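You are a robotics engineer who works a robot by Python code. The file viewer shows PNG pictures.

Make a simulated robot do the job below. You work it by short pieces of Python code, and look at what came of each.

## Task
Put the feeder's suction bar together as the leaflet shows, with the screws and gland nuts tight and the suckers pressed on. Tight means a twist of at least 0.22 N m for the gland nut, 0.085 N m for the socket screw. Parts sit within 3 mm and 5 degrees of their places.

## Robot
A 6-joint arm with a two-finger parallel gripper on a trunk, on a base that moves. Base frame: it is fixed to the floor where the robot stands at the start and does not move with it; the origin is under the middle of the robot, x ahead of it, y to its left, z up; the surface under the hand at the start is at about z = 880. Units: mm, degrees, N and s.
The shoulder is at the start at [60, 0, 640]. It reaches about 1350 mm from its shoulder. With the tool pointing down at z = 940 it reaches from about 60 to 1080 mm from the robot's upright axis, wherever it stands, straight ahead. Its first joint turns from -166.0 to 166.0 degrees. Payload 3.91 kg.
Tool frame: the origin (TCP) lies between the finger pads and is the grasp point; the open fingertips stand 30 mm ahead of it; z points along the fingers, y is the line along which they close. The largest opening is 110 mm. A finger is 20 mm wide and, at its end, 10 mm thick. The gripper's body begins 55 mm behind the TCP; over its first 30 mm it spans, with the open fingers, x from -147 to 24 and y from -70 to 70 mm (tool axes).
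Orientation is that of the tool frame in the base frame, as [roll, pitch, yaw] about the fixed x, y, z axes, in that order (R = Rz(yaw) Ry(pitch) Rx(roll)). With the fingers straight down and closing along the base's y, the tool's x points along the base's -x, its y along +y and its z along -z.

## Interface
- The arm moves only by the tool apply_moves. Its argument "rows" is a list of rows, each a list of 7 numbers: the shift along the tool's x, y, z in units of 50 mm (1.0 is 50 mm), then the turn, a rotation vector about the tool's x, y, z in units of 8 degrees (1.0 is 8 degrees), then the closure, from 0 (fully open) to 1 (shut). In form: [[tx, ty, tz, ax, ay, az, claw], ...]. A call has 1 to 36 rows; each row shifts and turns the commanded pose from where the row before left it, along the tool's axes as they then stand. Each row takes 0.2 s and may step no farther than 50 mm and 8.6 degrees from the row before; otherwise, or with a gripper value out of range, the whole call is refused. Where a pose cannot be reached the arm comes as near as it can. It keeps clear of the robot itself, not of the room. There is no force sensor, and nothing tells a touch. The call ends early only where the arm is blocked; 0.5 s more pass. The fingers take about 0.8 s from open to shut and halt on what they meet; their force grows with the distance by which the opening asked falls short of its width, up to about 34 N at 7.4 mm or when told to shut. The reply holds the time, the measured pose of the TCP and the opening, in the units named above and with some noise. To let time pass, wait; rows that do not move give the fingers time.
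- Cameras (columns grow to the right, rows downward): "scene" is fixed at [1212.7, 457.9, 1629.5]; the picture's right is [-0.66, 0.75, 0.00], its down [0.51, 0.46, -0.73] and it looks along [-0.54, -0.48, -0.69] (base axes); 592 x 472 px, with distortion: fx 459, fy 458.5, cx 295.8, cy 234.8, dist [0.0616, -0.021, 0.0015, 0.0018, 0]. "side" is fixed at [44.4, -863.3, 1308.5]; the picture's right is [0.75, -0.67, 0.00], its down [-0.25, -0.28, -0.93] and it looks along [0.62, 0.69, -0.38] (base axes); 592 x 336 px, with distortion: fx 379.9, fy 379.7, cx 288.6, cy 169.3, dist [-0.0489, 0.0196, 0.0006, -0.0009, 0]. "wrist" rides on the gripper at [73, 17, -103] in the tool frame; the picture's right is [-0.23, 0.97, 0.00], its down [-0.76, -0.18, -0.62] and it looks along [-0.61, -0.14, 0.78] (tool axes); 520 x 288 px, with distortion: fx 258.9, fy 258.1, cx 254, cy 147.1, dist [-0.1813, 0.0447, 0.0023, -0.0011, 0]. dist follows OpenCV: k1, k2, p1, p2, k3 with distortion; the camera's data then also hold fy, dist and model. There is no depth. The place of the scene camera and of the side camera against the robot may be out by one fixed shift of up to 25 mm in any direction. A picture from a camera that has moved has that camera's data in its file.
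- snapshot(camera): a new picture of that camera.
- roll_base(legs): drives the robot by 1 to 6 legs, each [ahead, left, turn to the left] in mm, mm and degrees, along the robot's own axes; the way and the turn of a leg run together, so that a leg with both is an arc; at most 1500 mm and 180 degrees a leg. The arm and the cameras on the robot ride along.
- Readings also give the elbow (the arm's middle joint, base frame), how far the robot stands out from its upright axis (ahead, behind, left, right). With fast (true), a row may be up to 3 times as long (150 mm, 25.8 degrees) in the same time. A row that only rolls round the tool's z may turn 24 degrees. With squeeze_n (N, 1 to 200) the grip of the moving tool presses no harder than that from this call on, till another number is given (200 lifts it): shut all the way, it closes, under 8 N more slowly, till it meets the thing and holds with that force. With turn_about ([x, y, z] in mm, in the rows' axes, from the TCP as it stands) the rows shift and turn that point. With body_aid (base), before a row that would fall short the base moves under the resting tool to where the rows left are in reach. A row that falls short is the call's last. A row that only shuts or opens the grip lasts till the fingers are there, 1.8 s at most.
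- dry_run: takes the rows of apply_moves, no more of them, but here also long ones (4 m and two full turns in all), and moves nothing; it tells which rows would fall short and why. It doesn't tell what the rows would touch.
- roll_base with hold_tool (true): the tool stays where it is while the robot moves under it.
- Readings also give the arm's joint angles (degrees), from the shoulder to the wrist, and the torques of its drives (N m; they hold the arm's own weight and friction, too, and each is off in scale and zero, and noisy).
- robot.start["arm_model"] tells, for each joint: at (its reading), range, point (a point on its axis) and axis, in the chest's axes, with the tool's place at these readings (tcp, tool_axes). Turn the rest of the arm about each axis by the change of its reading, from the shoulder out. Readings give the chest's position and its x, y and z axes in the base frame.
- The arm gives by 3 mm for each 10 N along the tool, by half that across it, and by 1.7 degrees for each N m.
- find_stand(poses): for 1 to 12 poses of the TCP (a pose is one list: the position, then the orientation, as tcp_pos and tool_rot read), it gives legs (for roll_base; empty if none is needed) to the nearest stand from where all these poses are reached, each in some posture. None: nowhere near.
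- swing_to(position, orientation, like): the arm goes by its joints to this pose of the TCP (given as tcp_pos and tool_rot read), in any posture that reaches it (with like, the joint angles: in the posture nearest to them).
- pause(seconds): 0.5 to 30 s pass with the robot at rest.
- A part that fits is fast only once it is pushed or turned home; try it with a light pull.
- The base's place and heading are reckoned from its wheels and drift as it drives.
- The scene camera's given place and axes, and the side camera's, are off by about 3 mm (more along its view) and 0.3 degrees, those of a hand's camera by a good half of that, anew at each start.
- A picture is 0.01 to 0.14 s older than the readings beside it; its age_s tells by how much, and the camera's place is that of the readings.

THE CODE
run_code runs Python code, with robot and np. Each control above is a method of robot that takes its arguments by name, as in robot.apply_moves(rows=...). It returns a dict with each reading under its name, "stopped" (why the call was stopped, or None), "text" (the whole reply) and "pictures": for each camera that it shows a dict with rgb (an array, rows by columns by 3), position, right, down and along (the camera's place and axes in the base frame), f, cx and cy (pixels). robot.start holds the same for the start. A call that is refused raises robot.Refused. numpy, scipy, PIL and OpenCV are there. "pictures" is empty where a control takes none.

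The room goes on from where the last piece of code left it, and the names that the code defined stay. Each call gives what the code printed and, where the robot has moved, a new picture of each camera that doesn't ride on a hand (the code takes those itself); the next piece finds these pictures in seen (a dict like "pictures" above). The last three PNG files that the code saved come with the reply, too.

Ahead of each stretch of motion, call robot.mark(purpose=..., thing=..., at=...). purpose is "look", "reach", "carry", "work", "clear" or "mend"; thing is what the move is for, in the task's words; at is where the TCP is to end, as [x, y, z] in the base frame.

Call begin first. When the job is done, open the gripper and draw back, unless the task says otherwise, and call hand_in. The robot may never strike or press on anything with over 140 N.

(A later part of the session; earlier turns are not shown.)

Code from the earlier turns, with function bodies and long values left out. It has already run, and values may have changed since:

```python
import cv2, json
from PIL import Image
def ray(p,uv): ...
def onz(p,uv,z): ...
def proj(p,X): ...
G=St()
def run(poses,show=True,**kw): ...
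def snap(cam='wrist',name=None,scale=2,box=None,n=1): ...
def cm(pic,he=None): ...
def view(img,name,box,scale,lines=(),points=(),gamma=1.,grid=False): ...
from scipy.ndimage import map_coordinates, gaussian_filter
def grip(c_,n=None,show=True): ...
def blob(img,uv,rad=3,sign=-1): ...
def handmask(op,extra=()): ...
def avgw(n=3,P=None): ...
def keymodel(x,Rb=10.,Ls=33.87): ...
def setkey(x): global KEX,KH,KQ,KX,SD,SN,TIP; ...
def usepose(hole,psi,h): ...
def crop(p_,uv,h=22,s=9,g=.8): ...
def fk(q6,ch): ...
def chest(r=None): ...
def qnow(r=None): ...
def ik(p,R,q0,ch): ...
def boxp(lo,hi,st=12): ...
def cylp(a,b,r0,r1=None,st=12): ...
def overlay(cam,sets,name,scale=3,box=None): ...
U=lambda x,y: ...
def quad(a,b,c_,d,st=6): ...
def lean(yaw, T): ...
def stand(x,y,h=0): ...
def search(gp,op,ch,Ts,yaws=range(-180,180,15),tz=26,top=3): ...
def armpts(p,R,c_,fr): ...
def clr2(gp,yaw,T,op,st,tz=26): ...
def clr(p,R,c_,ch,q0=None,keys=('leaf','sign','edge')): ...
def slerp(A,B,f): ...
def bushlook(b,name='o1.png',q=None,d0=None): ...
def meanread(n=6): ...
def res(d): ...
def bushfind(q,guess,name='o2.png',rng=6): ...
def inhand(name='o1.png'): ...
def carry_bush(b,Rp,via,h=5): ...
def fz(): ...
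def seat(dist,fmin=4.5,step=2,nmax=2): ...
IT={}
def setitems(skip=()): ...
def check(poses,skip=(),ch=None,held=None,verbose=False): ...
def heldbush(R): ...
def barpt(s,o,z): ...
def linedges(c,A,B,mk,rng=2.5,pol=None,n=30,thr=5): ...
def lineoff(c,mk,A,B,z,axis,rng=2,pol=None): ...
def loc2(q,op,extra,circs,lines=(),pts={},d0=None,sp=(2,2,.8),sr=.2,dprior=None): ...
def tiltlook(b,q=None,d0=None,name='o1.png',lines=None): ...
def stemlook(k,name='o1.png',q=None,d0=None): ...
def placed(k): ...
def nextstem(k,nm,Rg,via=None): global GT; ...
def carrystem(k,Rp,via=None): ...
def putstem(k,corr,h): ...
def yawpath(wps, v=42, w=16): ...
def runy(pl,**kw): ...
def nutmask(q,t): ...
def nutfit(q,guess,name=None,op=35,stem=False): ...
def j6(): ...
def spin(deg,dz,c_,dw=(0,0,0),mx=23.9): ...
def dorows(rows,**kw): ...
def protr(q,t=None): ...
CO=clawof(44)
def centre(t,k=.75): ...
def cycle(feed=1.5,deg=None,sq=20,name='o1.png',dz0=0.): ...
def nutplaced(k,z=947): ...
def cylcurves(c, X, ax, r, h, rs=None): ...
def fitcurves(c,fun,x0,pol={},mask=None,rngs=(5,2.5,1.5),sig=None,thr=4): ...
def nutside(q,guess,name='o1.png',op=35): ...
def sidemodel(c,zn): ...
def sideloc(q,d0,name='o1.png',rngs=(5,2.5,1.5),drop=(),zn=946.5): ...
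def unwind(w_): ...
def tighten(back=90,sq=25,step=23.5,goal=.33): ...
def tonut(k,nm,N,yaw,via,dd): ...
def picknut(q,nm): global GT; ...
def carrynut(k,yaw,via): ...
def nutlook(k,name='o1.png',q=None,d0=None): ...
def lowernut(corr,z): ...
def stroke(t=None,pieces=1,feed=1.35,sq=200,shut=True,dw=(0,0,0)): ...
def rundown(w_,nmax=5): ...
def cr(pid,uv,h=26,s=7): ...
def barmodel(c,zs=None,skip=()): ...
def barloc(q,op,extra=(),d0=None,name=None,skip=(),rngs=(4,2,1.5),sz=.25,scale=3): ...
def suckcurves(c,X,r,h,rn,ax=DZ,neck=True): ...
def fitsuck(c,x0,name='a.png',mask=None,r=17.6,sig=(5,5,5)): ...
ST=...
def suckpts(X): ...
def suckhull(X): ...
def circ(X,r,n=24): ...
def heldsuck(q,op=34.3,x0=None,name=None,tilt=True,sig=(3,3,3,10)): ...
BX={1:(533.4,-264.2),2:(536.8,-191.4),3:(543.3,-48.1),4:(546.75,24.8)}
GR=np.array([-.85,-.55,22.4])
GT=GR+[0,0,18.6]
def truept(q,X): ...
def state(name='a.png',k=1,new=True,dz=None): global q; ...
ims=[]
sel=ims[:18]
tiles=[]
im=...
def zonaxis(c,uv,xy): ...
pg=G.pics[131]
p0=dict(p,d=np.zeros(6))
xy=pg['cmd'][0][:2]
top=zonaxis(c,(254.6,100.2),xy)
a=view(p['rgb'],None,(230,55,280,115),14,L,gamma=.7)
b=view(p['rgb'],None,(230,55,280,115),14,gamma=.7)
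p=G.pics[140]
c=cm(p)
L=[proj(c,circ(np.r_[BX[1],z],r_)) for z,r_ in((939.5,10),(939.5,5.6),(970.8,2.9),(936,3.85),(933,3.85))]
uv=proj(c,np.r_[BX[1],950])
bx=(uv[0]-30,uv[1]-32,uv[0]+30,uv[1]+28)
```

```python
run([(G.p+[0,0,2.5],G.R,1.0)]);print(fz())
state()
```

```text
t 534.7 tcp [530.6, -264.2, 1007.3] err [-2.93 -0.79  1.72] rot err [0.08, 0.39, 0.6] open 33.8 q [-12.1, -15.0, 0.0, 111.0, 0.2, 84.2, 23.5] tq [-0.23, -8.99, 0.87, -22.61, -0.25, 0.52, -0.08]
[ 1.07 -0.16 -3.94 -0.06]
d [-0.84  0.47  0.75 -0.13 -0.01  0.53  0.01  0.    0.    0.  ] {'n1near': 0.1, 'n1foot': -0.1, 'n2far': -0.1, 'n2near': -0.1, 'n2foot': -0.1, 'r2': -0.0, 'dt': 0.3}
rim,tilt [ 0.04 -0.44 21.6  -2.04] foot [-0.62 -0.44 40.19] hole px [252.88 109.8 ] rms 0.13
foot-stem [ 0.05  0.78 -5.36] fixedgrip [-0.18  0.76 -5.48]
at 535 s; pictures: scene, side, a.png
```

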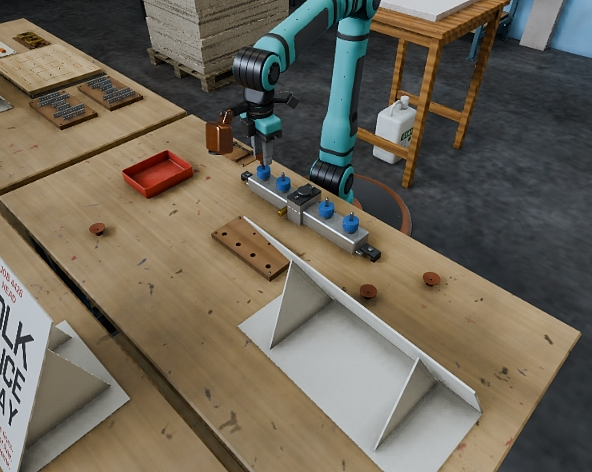

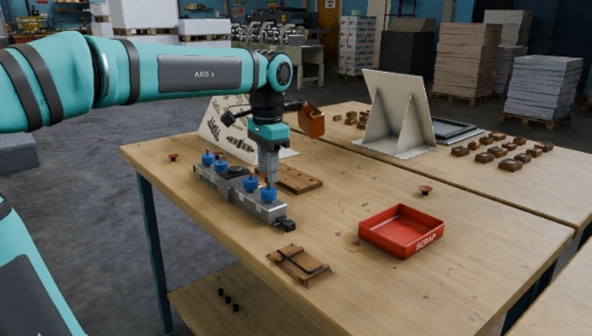

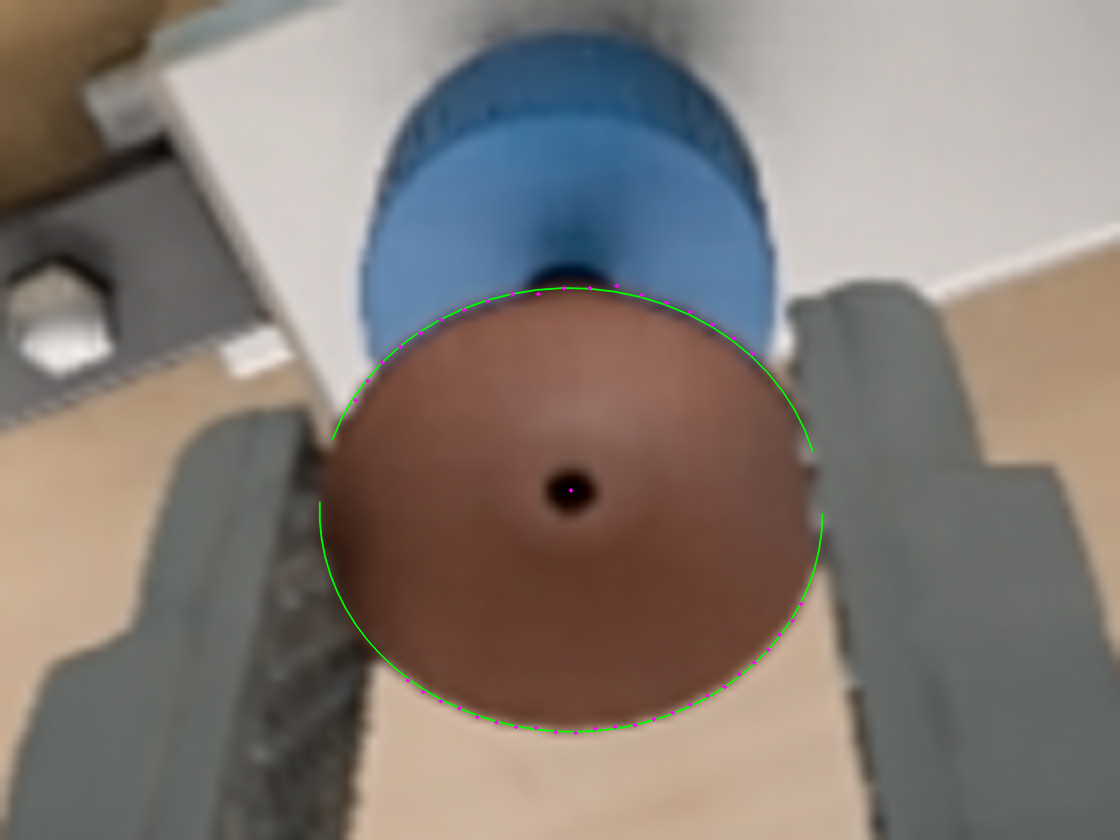

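```python
run([(G.p+[0,0,1.0],G.R,1.0)]);print(fz())
state()
```

```text
t 535.1 tcp [530.6, -264.2, 1007.4] err [-2.93 -0.79  0.82] rot err [0.08, 0.39, 0.6] open 33.8 q [-12.1, -15.1, 0.0, 111.1, 0.2, 84.2, 23.5] tq [-1.2, -10.21, 0.48, -23.27, -0.29, 0.48, -0.03]
[ 1.04 -0.17 -5.47 -0.02]
d [-0.84  0.48 -0.22 -0.13  0.02  0.54  0.01 -0.    0.    0.  ] {'n1near': 0.1, 'n1foot': -0.1, 'n2far': -0.1, 'n2near': -0.1, 'n2foot': -0.1, 'r2': 0.0, 'dt': 0.2}
rim,tilt [ 0.08 -0.42 21.53 -1.89] foot [-0.54 -0.42 40.12] hole px [252.88 109.79] rms 0.13
foot-stem [-0.06  0.82 -5.26] fixedgrip [-0.21  0.77 -5.44]
at 535 s; pictures: scene, side, a.png
```

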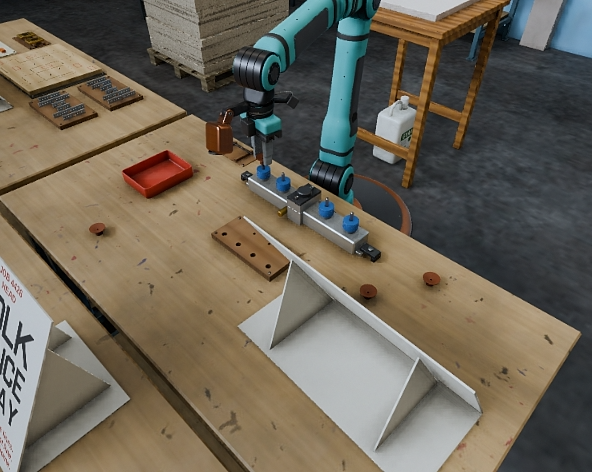

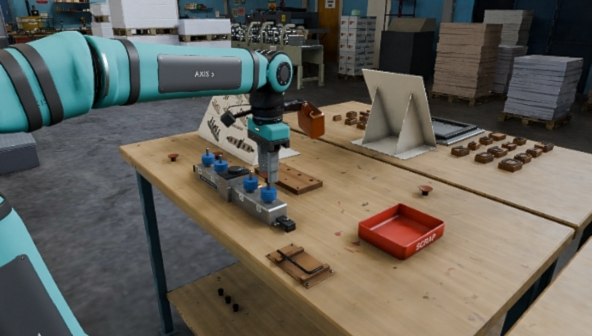

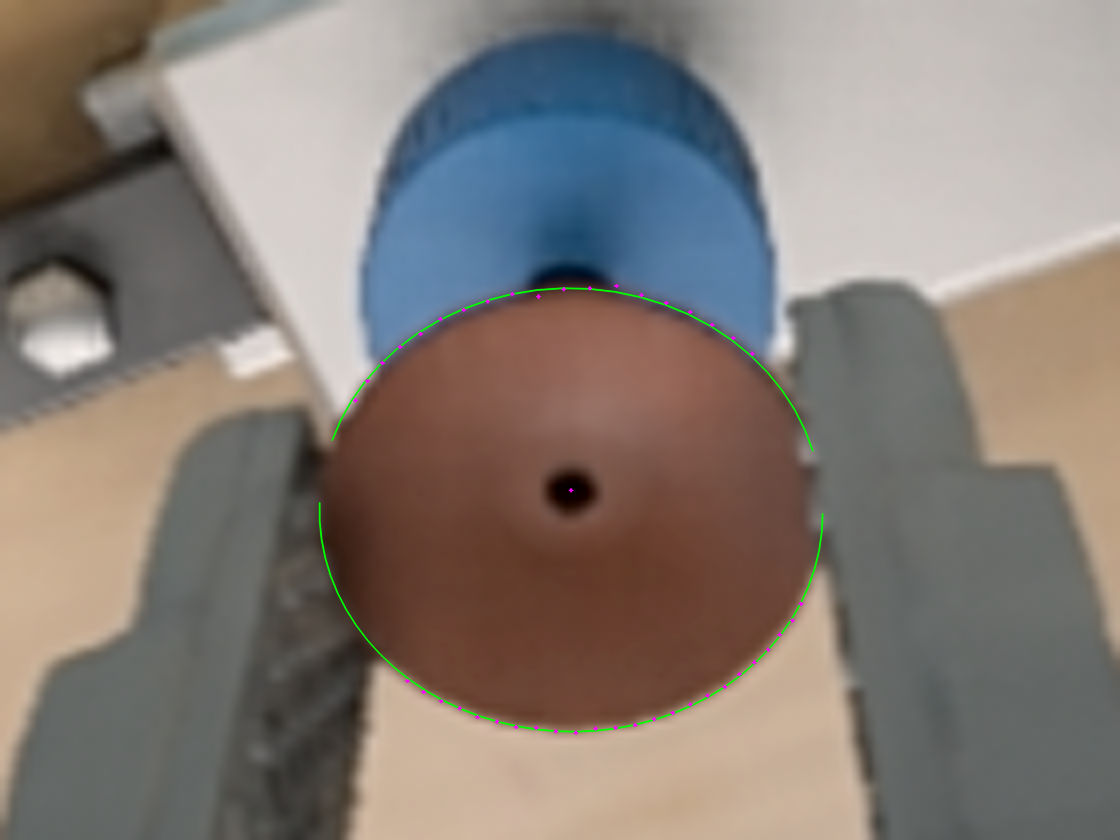

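```python
P=G.p+[0,0,-9]
robot.mark(purpose='work',thing='sucker',at=P.tolist())
run([(G.p+[0,-.2,-5],G.R,1.0),(P+[0,-.3,0],G.R,1.0)]);print(fz())
state(None)
robot.mark(purpose='clear',thing='sucker',at=(G.p+[0,0,30]).tolist())
grip(CO)
def placed(k): 
    a=np.radians(np.arange(0,360,10));IT['sk%d'%k]=np.vstack([np.c_[ST[k][0]+r_*np.cos(a),ST[k][1]+r_*np.sin(a),np.full(len(a),z_)] for r_,z_ in((17.7,979),(12,975),(8,962))])
SB=np.array([915.8,-447.4,895.3]);P=SB+[0,0,42.5]
pl=yawpath([(G.p+[0,0,32],None,None),(G.p+[60,-30,45],-13,None),(P+[-35,16,50],-20,None),(P+[-4,2,14],-20,None),(P,-20,None)])
m=check(pl[0],skip=['suckB','st1']);print(m);placed(1)
```

```text
t 535.8 tcp [531.5, -264.0, 1001.8] err [-2.03 -0.29  4.22] rot err [-0.06, 0.22, 0.6] open 33.8 q [-12.2, -15.1, 0.0, 111.6, 0.0, 83.6, 23.6] tq [-0.67, -6.66, 0.59, -18.46, -0.03, 0.87, -0.02]
[ 2.61 -0.73  2.72 -0.  ]
d [-1.08  0.83  3.74 -0.14 -0.14  0.52  0.01 -0.01  0.    0.  ] {'n1near': 0.2, 'n1foot': -0.1, 'n2far': -0.0, 'n2near': -0.1, 'n2foot': -0.1, 'r2': 0.1, 'dt': 0.2}
rim,tilt [ 0.2  -0.41 21.22 -1.38] foot [-0.25 -0.41 39.82] hole px [252.88 109.8 ] rms 0.10
foot-stem [ -0.45   0.93 -10.  ] fixedgrip [ -0.32   0.81 -10.48]
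t 536.4 tcp [531.4, -262.9, 1000.4] err [-2.13  0.81  2.82] rot err [-0.06, 0.22, 0.6] open 44.0 q [-12.3, -15.1, 0.0, 111.8, 0.0, 83.4, 23.7] tq [-0.2, -6.56, 1.03, -20.89, -0.32, 0.37, -0.06]
13 rows {'edge': (112, 'upper', 12), 'items': (39, 'fing', 0)} lowest (111, 'servo', 12) q min [-12, -15, 74, 0, 82, 14] max [6, 23, 110, 0, 87, 24]
39
at 536 s; pictures: scene, side
```

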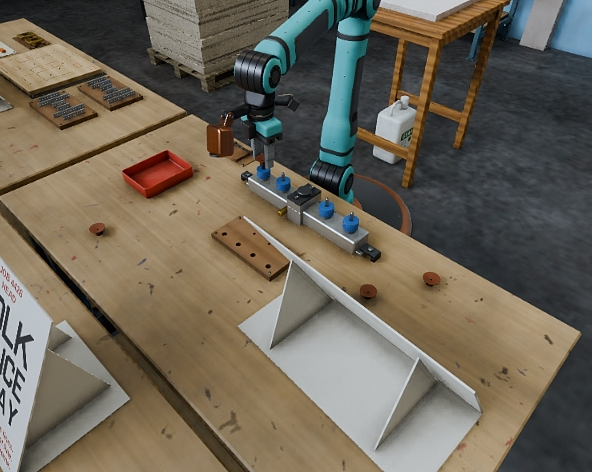

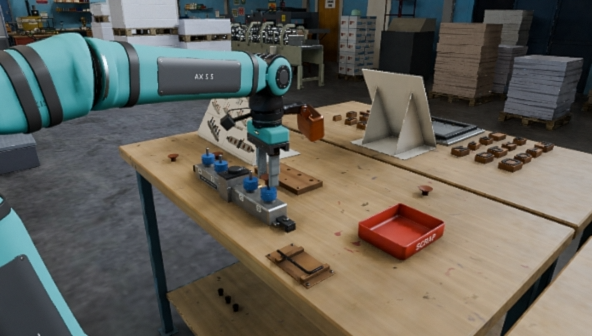

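```python
state(None)
robot.mark(purpose='reach',thing='sucker',at=(SB+[0,0,23]).tolist())
runy(pl)
q=snap(n=3);q['d']=np.zeros(6);c=cm(q);view(q['rgb'],'b.png',(0,0,520,288),2,[proj(c,circ(SB,17.6))],gamma=.8)
def tablesuck(q,S,name='a.png'):
    c=cm(dict(q,d=np.zeros(6)));uv=proj(c,S-[0,0,5.4]);g=gaussian_filter(q['rgb'].astype(float).mean(2),1);g=g-gaussian_filter(g,4)
    x0,y0=int(uv[0])-14,int(uv[1])-14;w_=g[y0:y0+29,x0:x0+29];j=np.unravel_index(w_.argmin(),w_.shape);h=blob(q['rgb'],(x0+j[1],y0+j[0]),2.5)
    X=onz(c,h,S[2]-5.4)+[0,0,5.4]
    x=fitsuck(c,X,name,r=17.7,mask=handmask(44));t=q['cmd'][1].T@(x-q['cmd'][0]);print('tool',t);return x,t
x,t=tablesuck(q,SB)
```

```text
d [-1.38  1.08  1.71 -0.15  0.04  0.55  0.    0.01  0.    0.  ] {'n1near': 0.2, 'n1foot': -0.1, 'n2far': -0.0, 'n2near': 0.0, 'n2foot': -0.1, 'r2': 0.1, 'dt': 0.2}
rim,tilt [-0.47 -1.34 18.82 -0.97] foot [-0.78 -1.34 37.42] hole px [251.56 113.24] rms 0.10
foot-stem [-0.54  0.17 -9.62] fixedgrip [ -0.75   1.06 -12.51]
t 539.6 tcp [914.9, -447.0, 938.2] err [-0.9  0.4  0.4] rot err [0.07, 0.19, 0.3] open 44.0 q [6.3, 22.1, 0.0, 75.2, 0.1, 82.6, 13.5] tq [-0.36, -46.93, 1.31, -20.69, -0.43, 0.27, -0.08]
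fit [ 915.09 -446.81  895.24] rms 0.17 {'far': (40, 0.02), 'near': (26, -0.15)}
hole [ 915.04 -446.85  889.84]
tool [ 0.87  0.31 42.56]
at 540 s; pictures: scene, side, b.png, a.png
```

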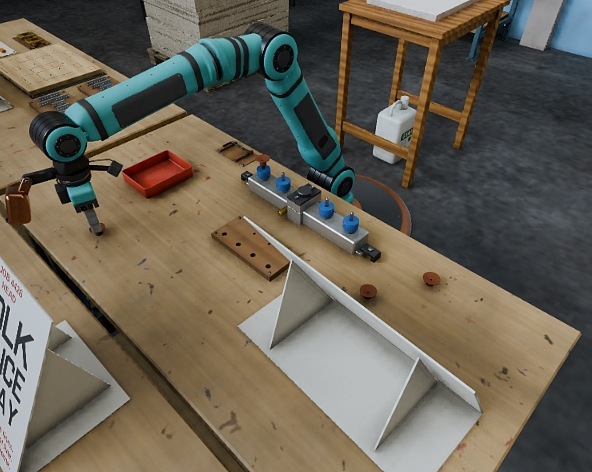

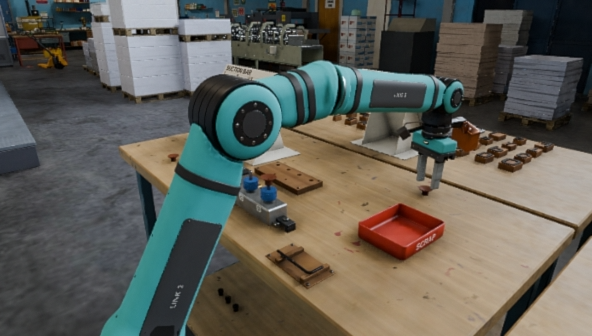

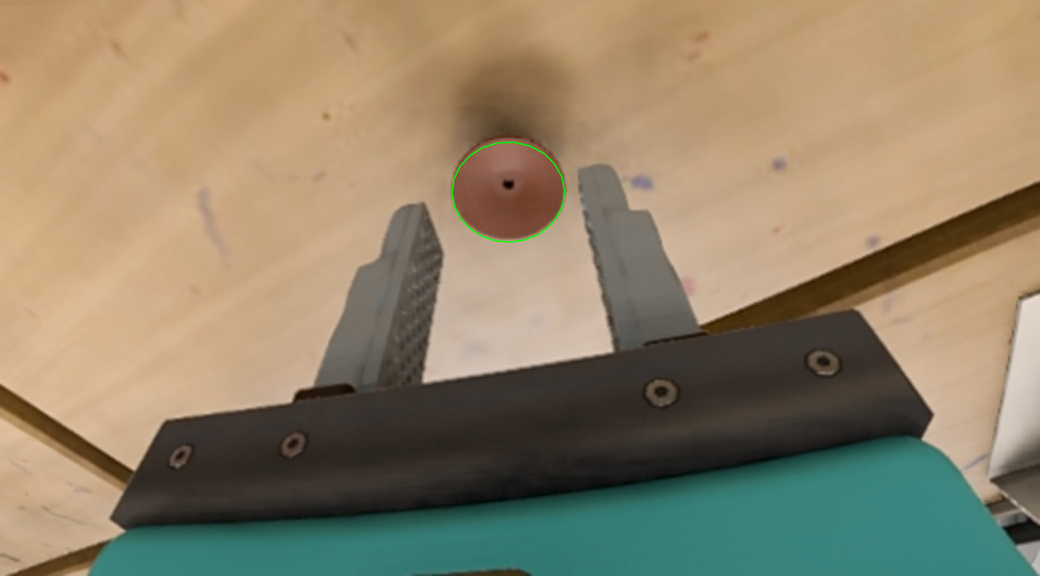

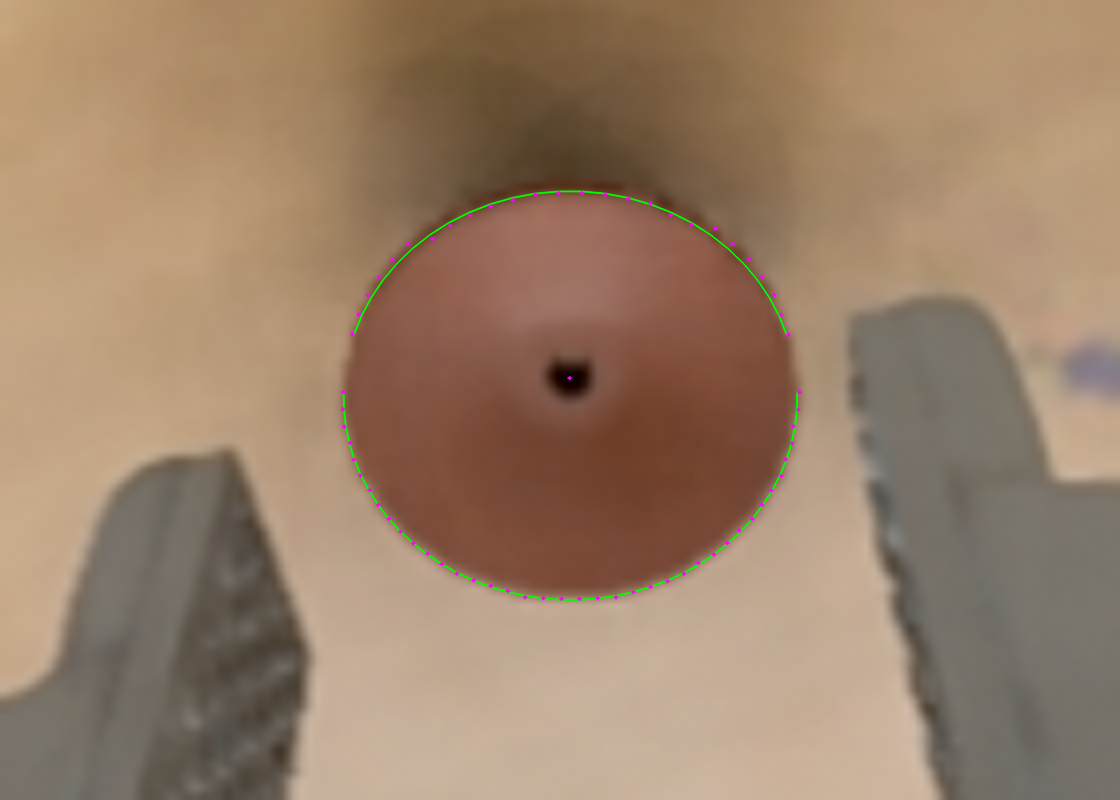

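```python
def takesuck(t):
    global GR,GT,q
    P=G.p+G.R@(t-[0,-.5,22.4]);robot.mark(purpose='reach',thing='sucker',at=P.tolist())
    run([(G.p+(P-G.p)*[1,1,.55],G.R,G.c),(P,G.R,G.c)]);grip(1.0,12);print(fz())
    q=snap(n=3);xs,ft=heldsuck(q,x0=[0,-.5,22],name='a.png');GR=xs[:3]+[-.45,-.05,.7];GT=GR+[0,0,18.6];return xs
xs=takesuck(t);IT.pop('suckB',None)
P=ST[2]+[0,0,7]-lean(-12,0)@GT-np.array([-1.8,-.3,1.5]);print(P)
pl=yawpath([(G.p+[0,0,35],None,None),(G.p+[-70,45,100],-18,None),(P+[30,-20,16],-12,None),(P,-12,None)])
m=check(pl[0],held=suckpts(GR),skip=['st2']);print(m)
if m>10 and 33<G.r['opening']<36 and abs(xs[3])<4:
    robot.mark(purpose='carry',thing='sucker',at=P.tolist());runy(pl);print(fz())
    q=snap(n=4);c=barloc(q,34.3,[suckpts(GR)],np.r_[-1.8,-.3,1.5,-.15,.1,.5],'b.png',skip=('2far','1far'),sz=.15);xs,ft=heldsuck(q,name='a.png');print('foot-stem',truept(q,GT)-ST[2])
```

```text
t 540.5 tcp [914.6, -445.0, 917.1] err [-0.66  1.34 -0.54] rot err [0.03, 0.09, 0.3] open 44.0 q [6.3, 22.1, 0.0, 77.4, 0.1, 80.3, 13.5] tq [-0.6, -46.15, 0.74, -20.52, -0.35, 0.28, 0.0]
t 542.0 tcp [914.7, -445.0, 916.7] err [-0.56  1.34 -0.94] rot err [0.1, 0.28, 0.3] open 34.7 q [6.3, 22.1, 0.0, 77.4, 0.1, 80.5, 13.4] tq [-0.09, -47.8, 0.47, -20.36, -0.28, 0.25, -0.09]
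[-0.03 -0.08  0.21 -0.07]
rim,tilt [-0.16 -0.51 19.74  0.45] foot [-0.01 -0.51 38.34] hole px [252.78 111.07] rms 0.09
[ 538.32 -190.83 1015.34]
14 rows {'edge': (112, 'upper', 0), 'items': (36, 'fing', 13), 'held': (29, '', 13)} lowest (113, 'servo', 0) q min [-21, -13, 75, 0, 83, 14] max [6, 22, 108, 0, 87, 33]
29
t 545.3 tcp [536.1, -195.3, 1016.8] err [-2.22 -4.47  1.46] rot err [-0.11, 0.43, 0.4] open 34.7 q [-20.5, -12.7, 0.0, 108.1, 0.0, 85.0, 32.1] tq [-0.71, -10.4, 0.91, -20.91, -0.37, 0.35, 0.06]
[ 0.35  0.03 -0.82  0.07]
d [-3.53 -0.6   5.14 -1.56 -0.42  0.53  3.51 -0.02  0.02  0.  ] {'n1near': -0.0, 'n1foot': 0.2, 'n2near': -0.1, 'n2foot': 0.0, 'n3far': 0.2, 'n3near': 0.6, 'n3foot': -0.6, 'r1': -0.7, 'r2': -0.7, 'dt': 0.6}
rim,tilt [-0.01 -0.48 20.09 -1.49] foot [-0.5  -0.48 38.68] hole px [252.82 111.08] rms 0.17
foot-stem [-1.43 -1.36 10.68]
at 545 s; pictures: scene, side, b.png, a.png
```

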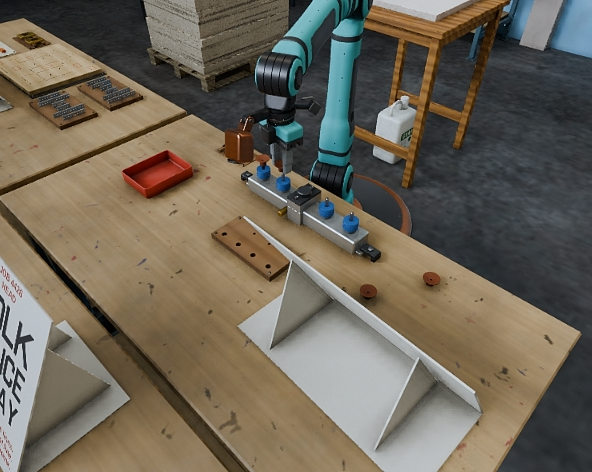

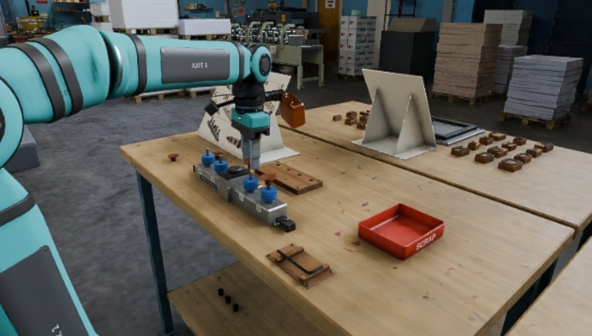

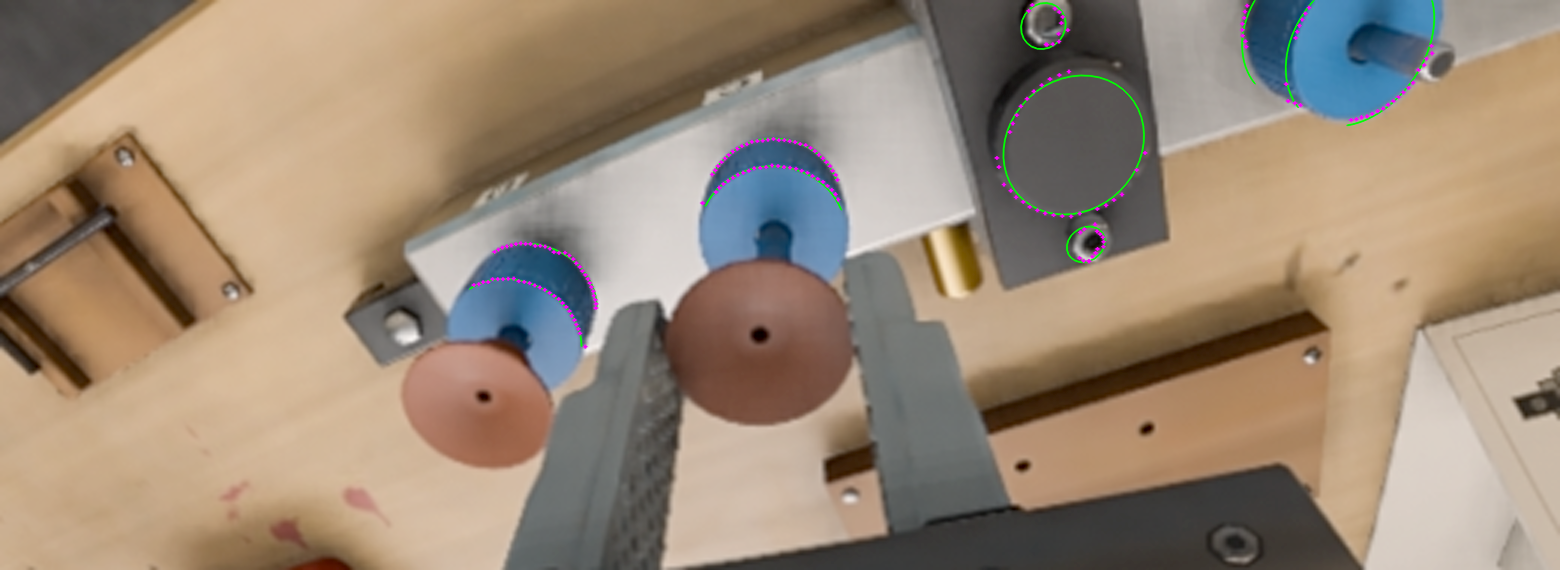

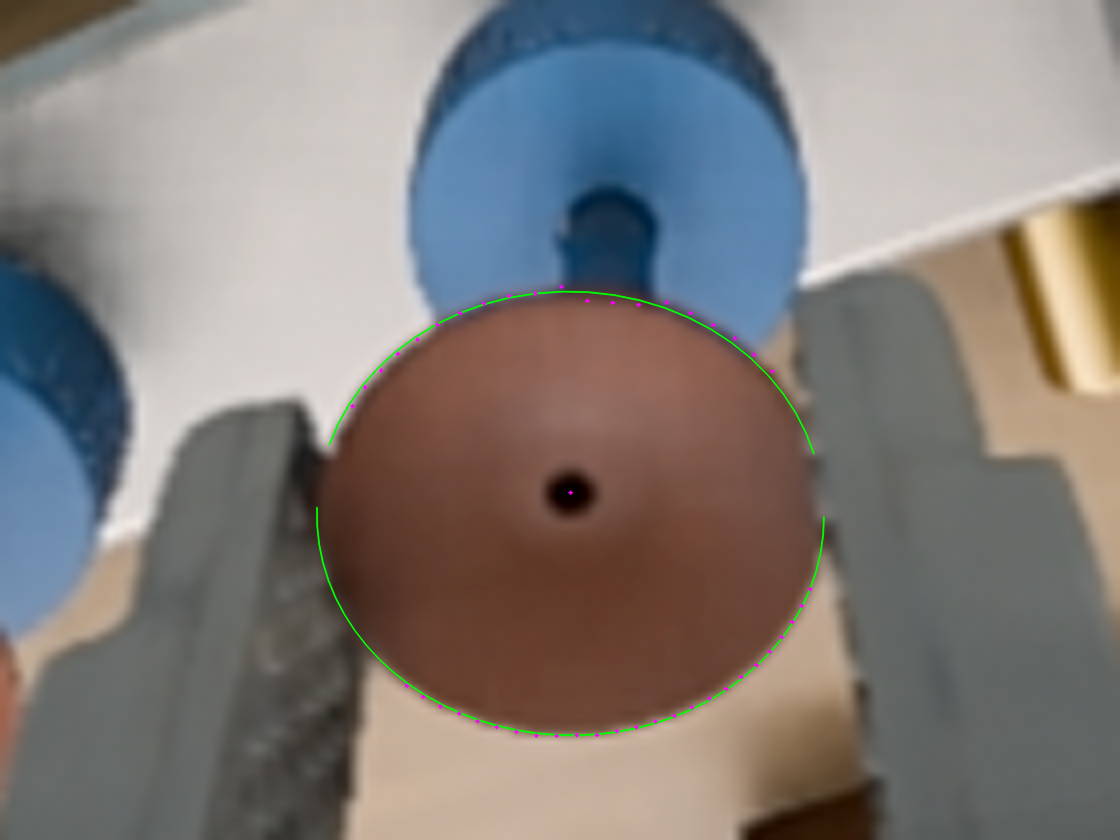

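```python
def state(name='a.png',k=1,new=True,bname=None,done=()):
    global q
    if new: q=snap(n=3);q['r']=G.r
    er=np.array(q['r']['tcp_pos'])-q['cmd'][0];d0=np.r_[er+OFF,-.13,0,.45]
    sk=tuple('%dfar'%j for j in set([k,*DONE]))
    c=barloc(q,34,[suckpts(GR)],d0,bname,skip=sk,sz=.1,rngs=(4,3,2,1.5));xs,ft=heldsuck(q,name=name);e=truept(q,GT)-ST[k];print('foot-stem',truept(q,ft+[-.45,-.05,.7])-ST[k],'fixedgrip',e,'off',q['d'][:3]-er);return e
OFF=np.array([1.2,.6,-.7]);DONE=[1];q['r']=G.r
e=state('a.png',2,False,'b.png')
```

```text
d [-1.9  -2.8   1.08 -0.47  0.05  0.25  0.02 -0.02 -0.01  0.  ] {'n1near': 0.1, 'n1foot': -0.0, 'n2near': -0.1, 'n2foot': -0.1, 'n3far': -0.1, 'n3near': -0.1, 'n3foot': 0.0, 'r1': -0.0, 'r2': -0.1, 'dt': 0.5}
rim,tilt [-0.01 -0.48 20.09 -1.49] foot [-0.5  -0.48 38.68] hole px [252.82 111.08] rms 0.17
foot-stem [ 0.21 -2.86  6.24] fixedgrip [-0.12 -2.81  6.59] off [ 0.33  1.67 -0.38]
at 545 s; pictures: b.png, a.png
```

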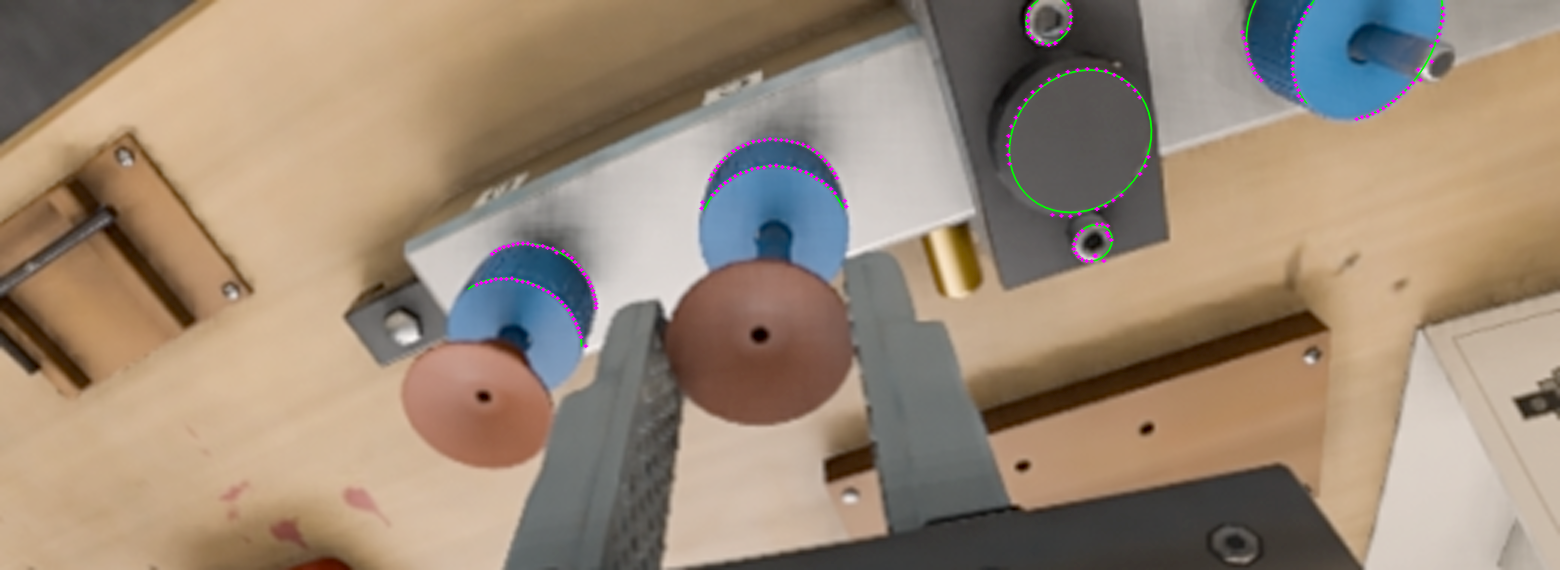

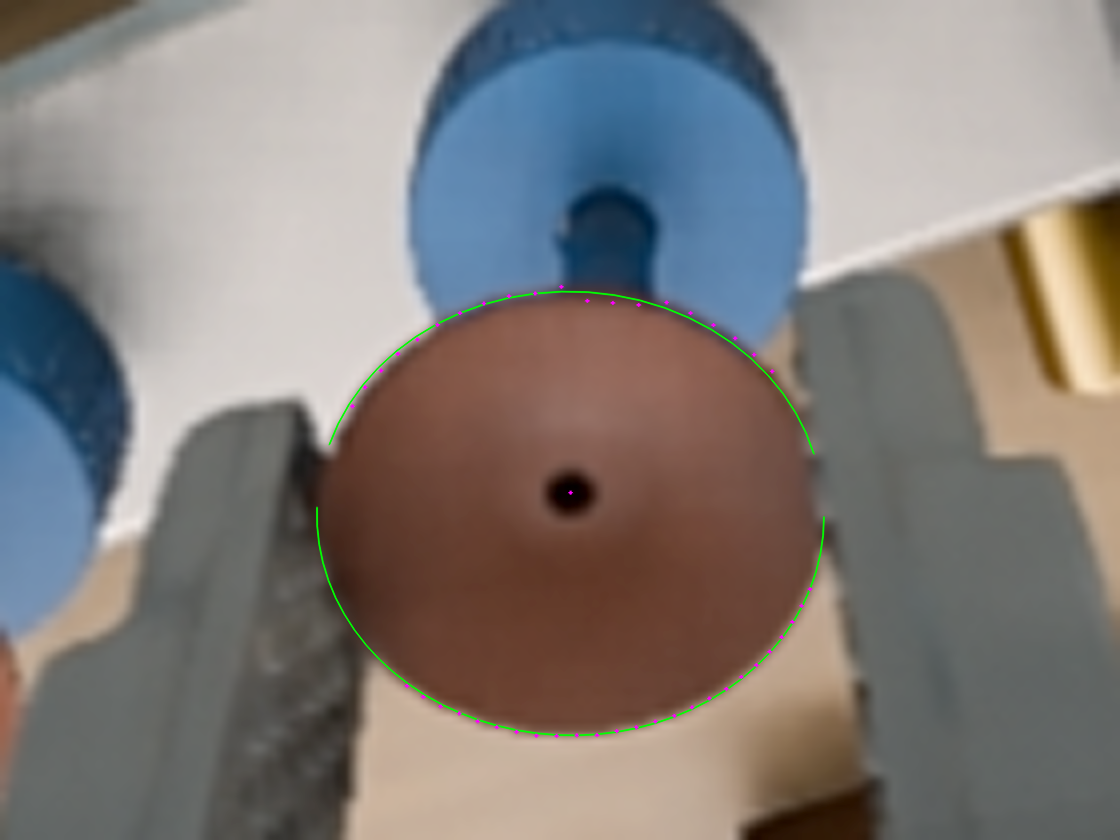

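```python
P=G.p-e+[0,-.2,1.0]
robot.mark(purpose='work',thing='sucker',at=(P-[0,0,11]).tolist())
run([(G.p+(P-G.p)*[1,1,.5],G.R,G.c),(P,G.R,G.c)]);print(fz());OFF=np.array([.5,1.2,-.4])
e=state('a.png',2)
```

```text
t 546.2 tcp [534.1, -189.9, 1010.7] err [-4.34 -1.68  0.95] rot err [-0.02, 0.41, 0.3] open 34.7 q [-21.0, -12.6, 0.0, 108.5, 0.1, 84.4, 32.7] tq [-0.75, -10.71, 1.04, -20.5, -0.27, 0.43, 0.06]
[ 0.84 -0.19 -0.4   0.07]
d [-1.95 -1.    1.4  -0.38  0.06  0.25  0.01 -0.01 -0.01  0.  ] {'n1near': 0.0, 'n1foot': -0.0, 'n2near': -0.0, 'n2foot': -0.1, 'n3far': -0.1, 'n3near': -0.1, 'n3foot': -0.0, 'r1': 0.0, 'r2': -0.3, 'dt': 0.5}
rim,tilt [ 0.01 -0.47 20.11 -1.76] foot [-0.56 -0.47 38.7 ] hole px [252.83 111.08] rms 0.16
foot-stem [0.34 1.61 0.95] fixedgrip [-0.06  1.66  1.31] off [2.39 0.69 0.45]
at 546 s; pictures: scene, side, a.png
```

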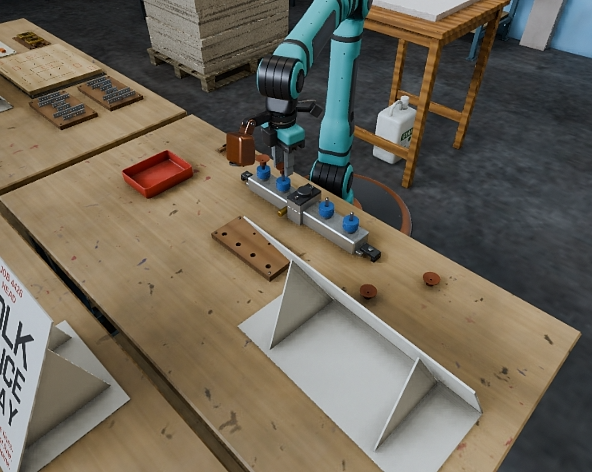

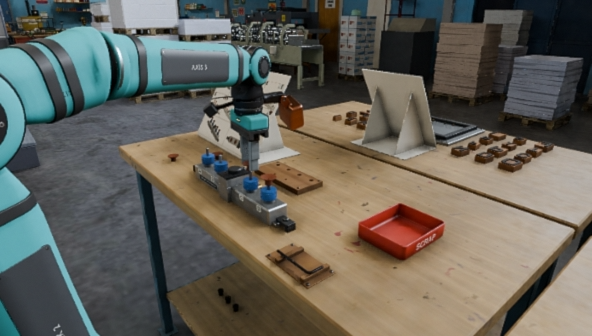

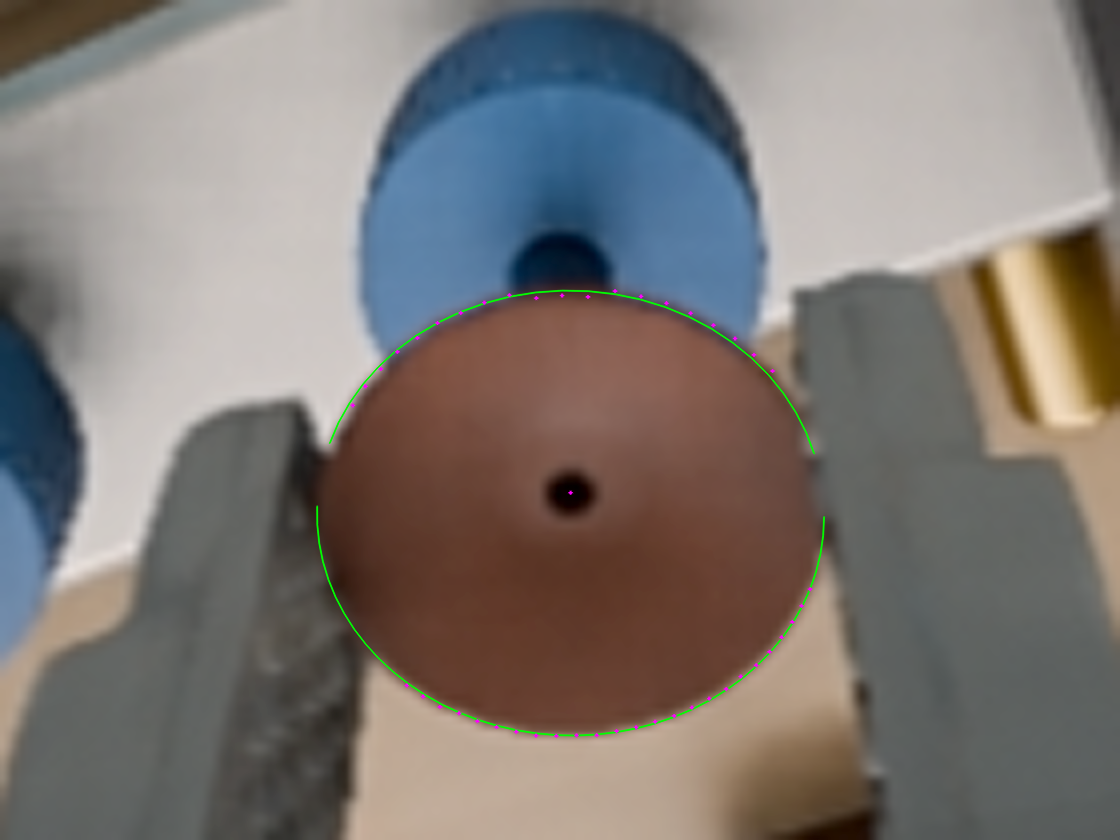

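```python
P=G.p+[0,-1.6,-6]
run([(G.p+[0,-1.6,-.3],G.R,G.c),(G.p+[0,-1.6,-3],G.R,G.c),(P,G.R,G.c)]);print(fz());OFF=np.array([1.3,1.,0])
e=state('a.png',2)
```

```text
t 547.2 tcp [535.3, -190.3, 1006.8] err [-3.14 -0.48  3.05] rot err [-0.09, 0.53, 0.4] open 34.7 q [-20.9, -12.6, 0.0, 109.1, 0.1, 83.9, 32.5] tq [-0.24, -10.16, 0.42, -20.41, -0.42, 0.28, 0.01]
[0.01 0.18 0.11 0.02]
d [-2.14 -0.04  2.04 -0.42  0.08  0.24  0.01 -0.01 -0.01  0.  ] {'n1near': 0.0, 'n1foot': 0.0, 'n2near': -0.0, 'n2foot': -0.1, 'n3far': -0.1, 'n3near': -0.1, 'n3foot': -0.1, 'r1': -0.0, 'r2': -0.2, 'dt': 0.5}
rim,tilt [ 0.09 -0.46 19.91 -1.32] foot [-0.34 -0.46 38.5 ] hole px [252.82 111.08] rms 0.17
foot-stem [-0.08  1.   -4.2 ] fixedgrip [-0.27  0.99 -4.04] off [ 1.01  0.44 -1.01]
at 547 s; pictures: scene, side, a.png
```

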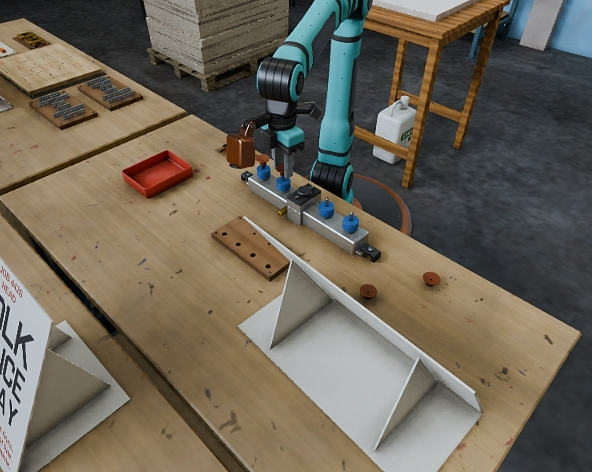

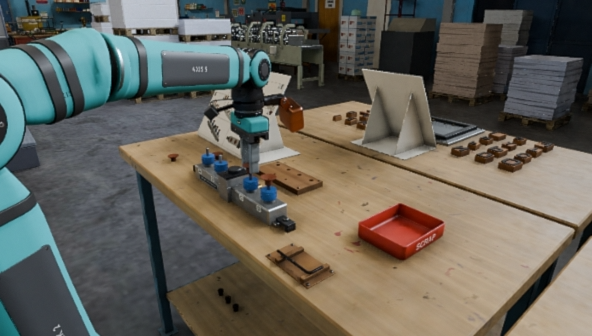

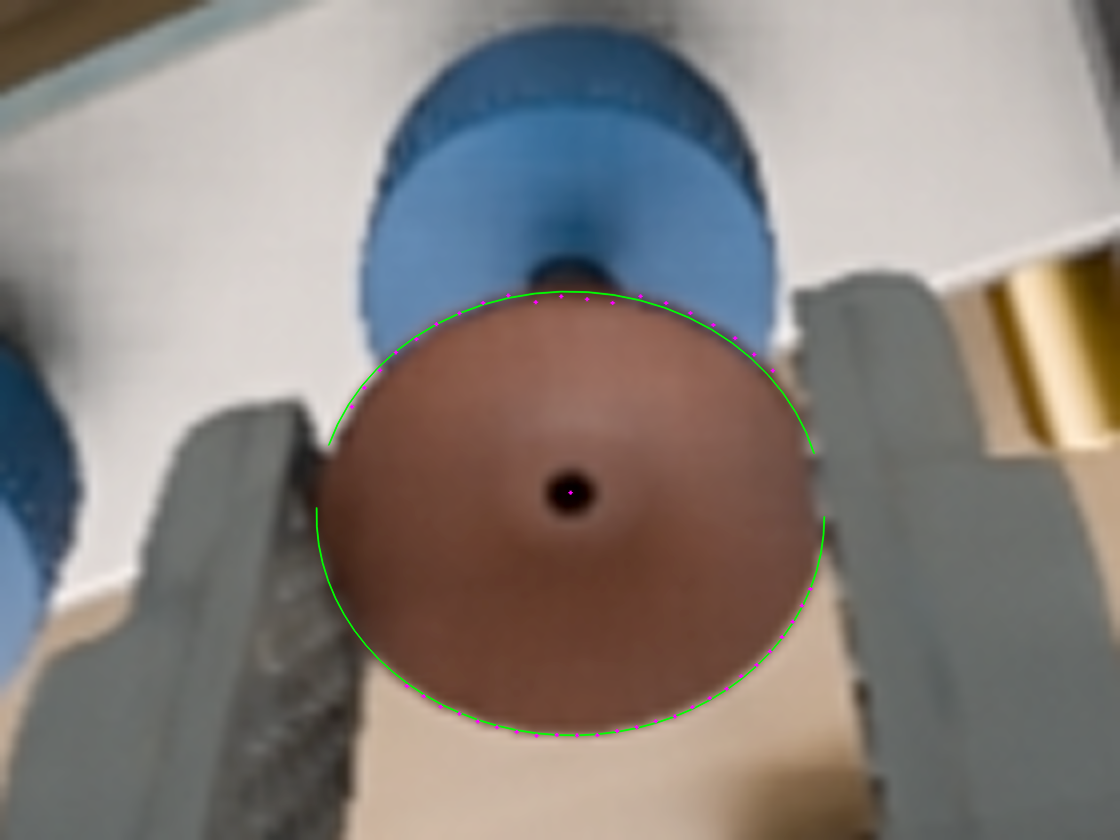

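```python
def presshome(e,k):
    D=10.5+e[2]+7.3;dy=np.r_[-(e[:2]-[-.1,.5])*.7,0];p0=G.p.copy()
    run([(p0+dy*min(1,2*f)-[0,0,D*f],G.R,1.0) for f in(.25,.5,.7,.87,1)],squeeze_n=200);w=fz();print(w)
    return state('a.png',k),w
e,w=presshome(e,2)
```

```text
t 548.3 tcp [536.1, -190.6, 999.6] err [-2.46 -0.44  9.61] rot err [0.36, 0.23, 0.4] open 34.1 q [-20.7, -12.6, 0.0, 109.7, 0.5, 82.8, 32.3] tq [0.3, 0.19, 0.74, -8.96, -0.86, 0.15, 0.01]
[-1.31  1.55 21.26  0.02]
d [-2.    0.54  9.9   0.04 -0.21  0.25  0.01  0.   -0.01  0.  ] {'n1near': 0.1, 'n1foot': -0.1, 'n2near': 0.0, 'n2foot': -0.1, 'n3far': -0.1, 'n3near': -0.1, 'n3foot': -0.1, 'r1': -0.1, 'r2': -0.4, 'dt': 0.5}
rim,tilt [ 0.12 -0.46 19.88 -1.37] foot [-0.33 -0.46 38.48] hole px [252.82 111.07] rms 0.17
foot-stem [  0.37   1.55 -10.08] fixedgrip [ 0.19  1.54 -9.94] off [0.47 0.99 0.29]
at 548 s; pictures: scene, side, a.png
```

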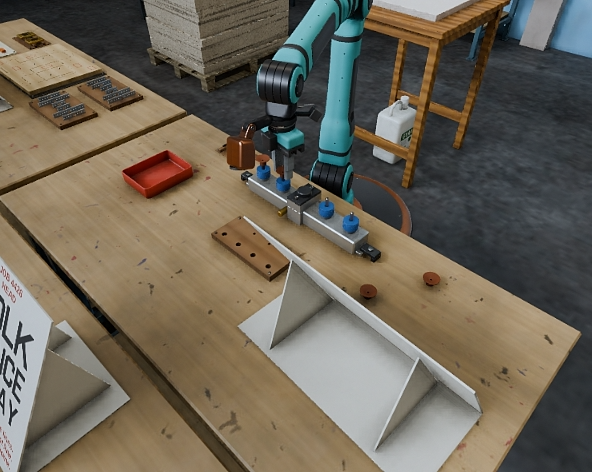

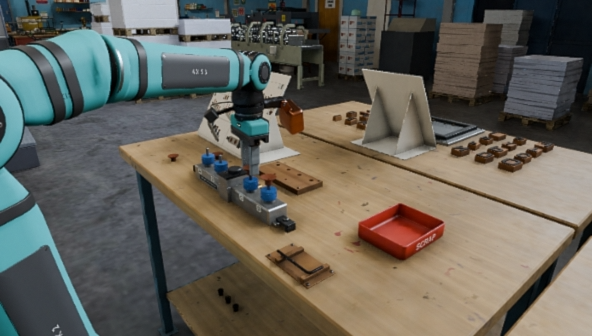

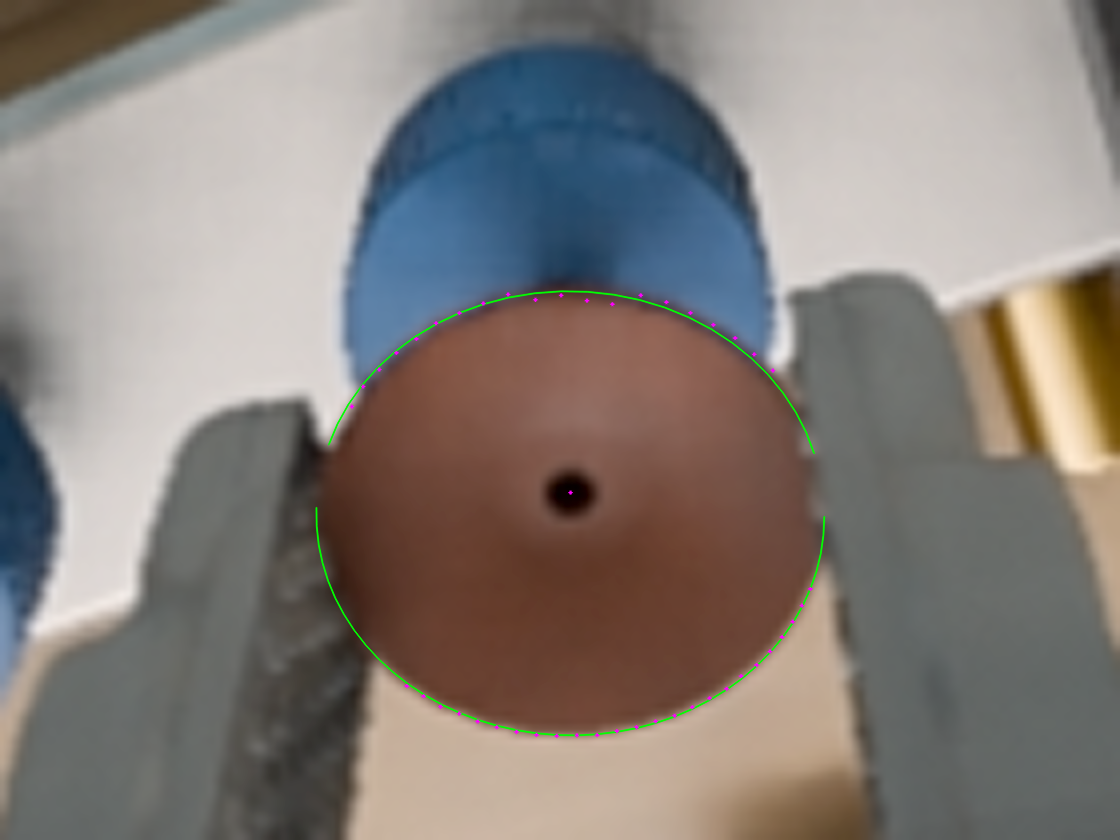

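```python
def pulltest(e,w,k,extra=0):
    D=w[2]/2.45+5.2+1.3+extra;dy=np.r_[-(e[:2]-[-.1,.5])*.7,0];p0=G.p.copy()
    run([(p0+dy*min(1,2*f)+[0,0,D*f],G.R,1.0) for f in(.35,.65,.87,1)]);w2=fz();print('pull',D,w2)
    e2=state('a.png',k);print('rose',e2[2]-e[2]);return e2,w2
e2,w2=pulltest(e,w,2)
```

```text
t 549.4 tcp [535.7, -190.4, 1004.8] err [-2.66  0.49 -0.37] rot err [0.36, 0.23, 0.4] open 34.1 q [-20.7, -12.7, 0.0, 109.3, 0.5, 83.4, 32.3] tq [-0.02, -11.95, 0.85, -23.23, -0.8, 0.37, -0.04]
pull 15.178337014177199 [-0.19  1.71 -4.84 -0.04]
d [-1.88  1.1  -0.2   0.09 -0.09  0.24  0.02 -0.02 -0.02  0.  ] {'n1near': 0.1, 'n1foot': 0.0, 'n2near': -0.0, 'n2foot': -0.1, 'n3far': -0.1, 'n3near': -0.2, 'n3foot': -0.0, 'r1': -0.0, 'r2': -0.2, 'dt': 0.4}
rim,tilt [ 0.01 -0.46 20.19 -1.96] foot [-0.63 -0.46 38.78] hole px [252.82 111.06] rms 0.17
foot-stem [ 0.49  1.35 -5.3 ] fixedgrip [ 0.02  1.4  -4.87] off [0.78 0.61 0.17]
rose 5.079168480928843
at 549 s; pictures: scene, side, a.png
```

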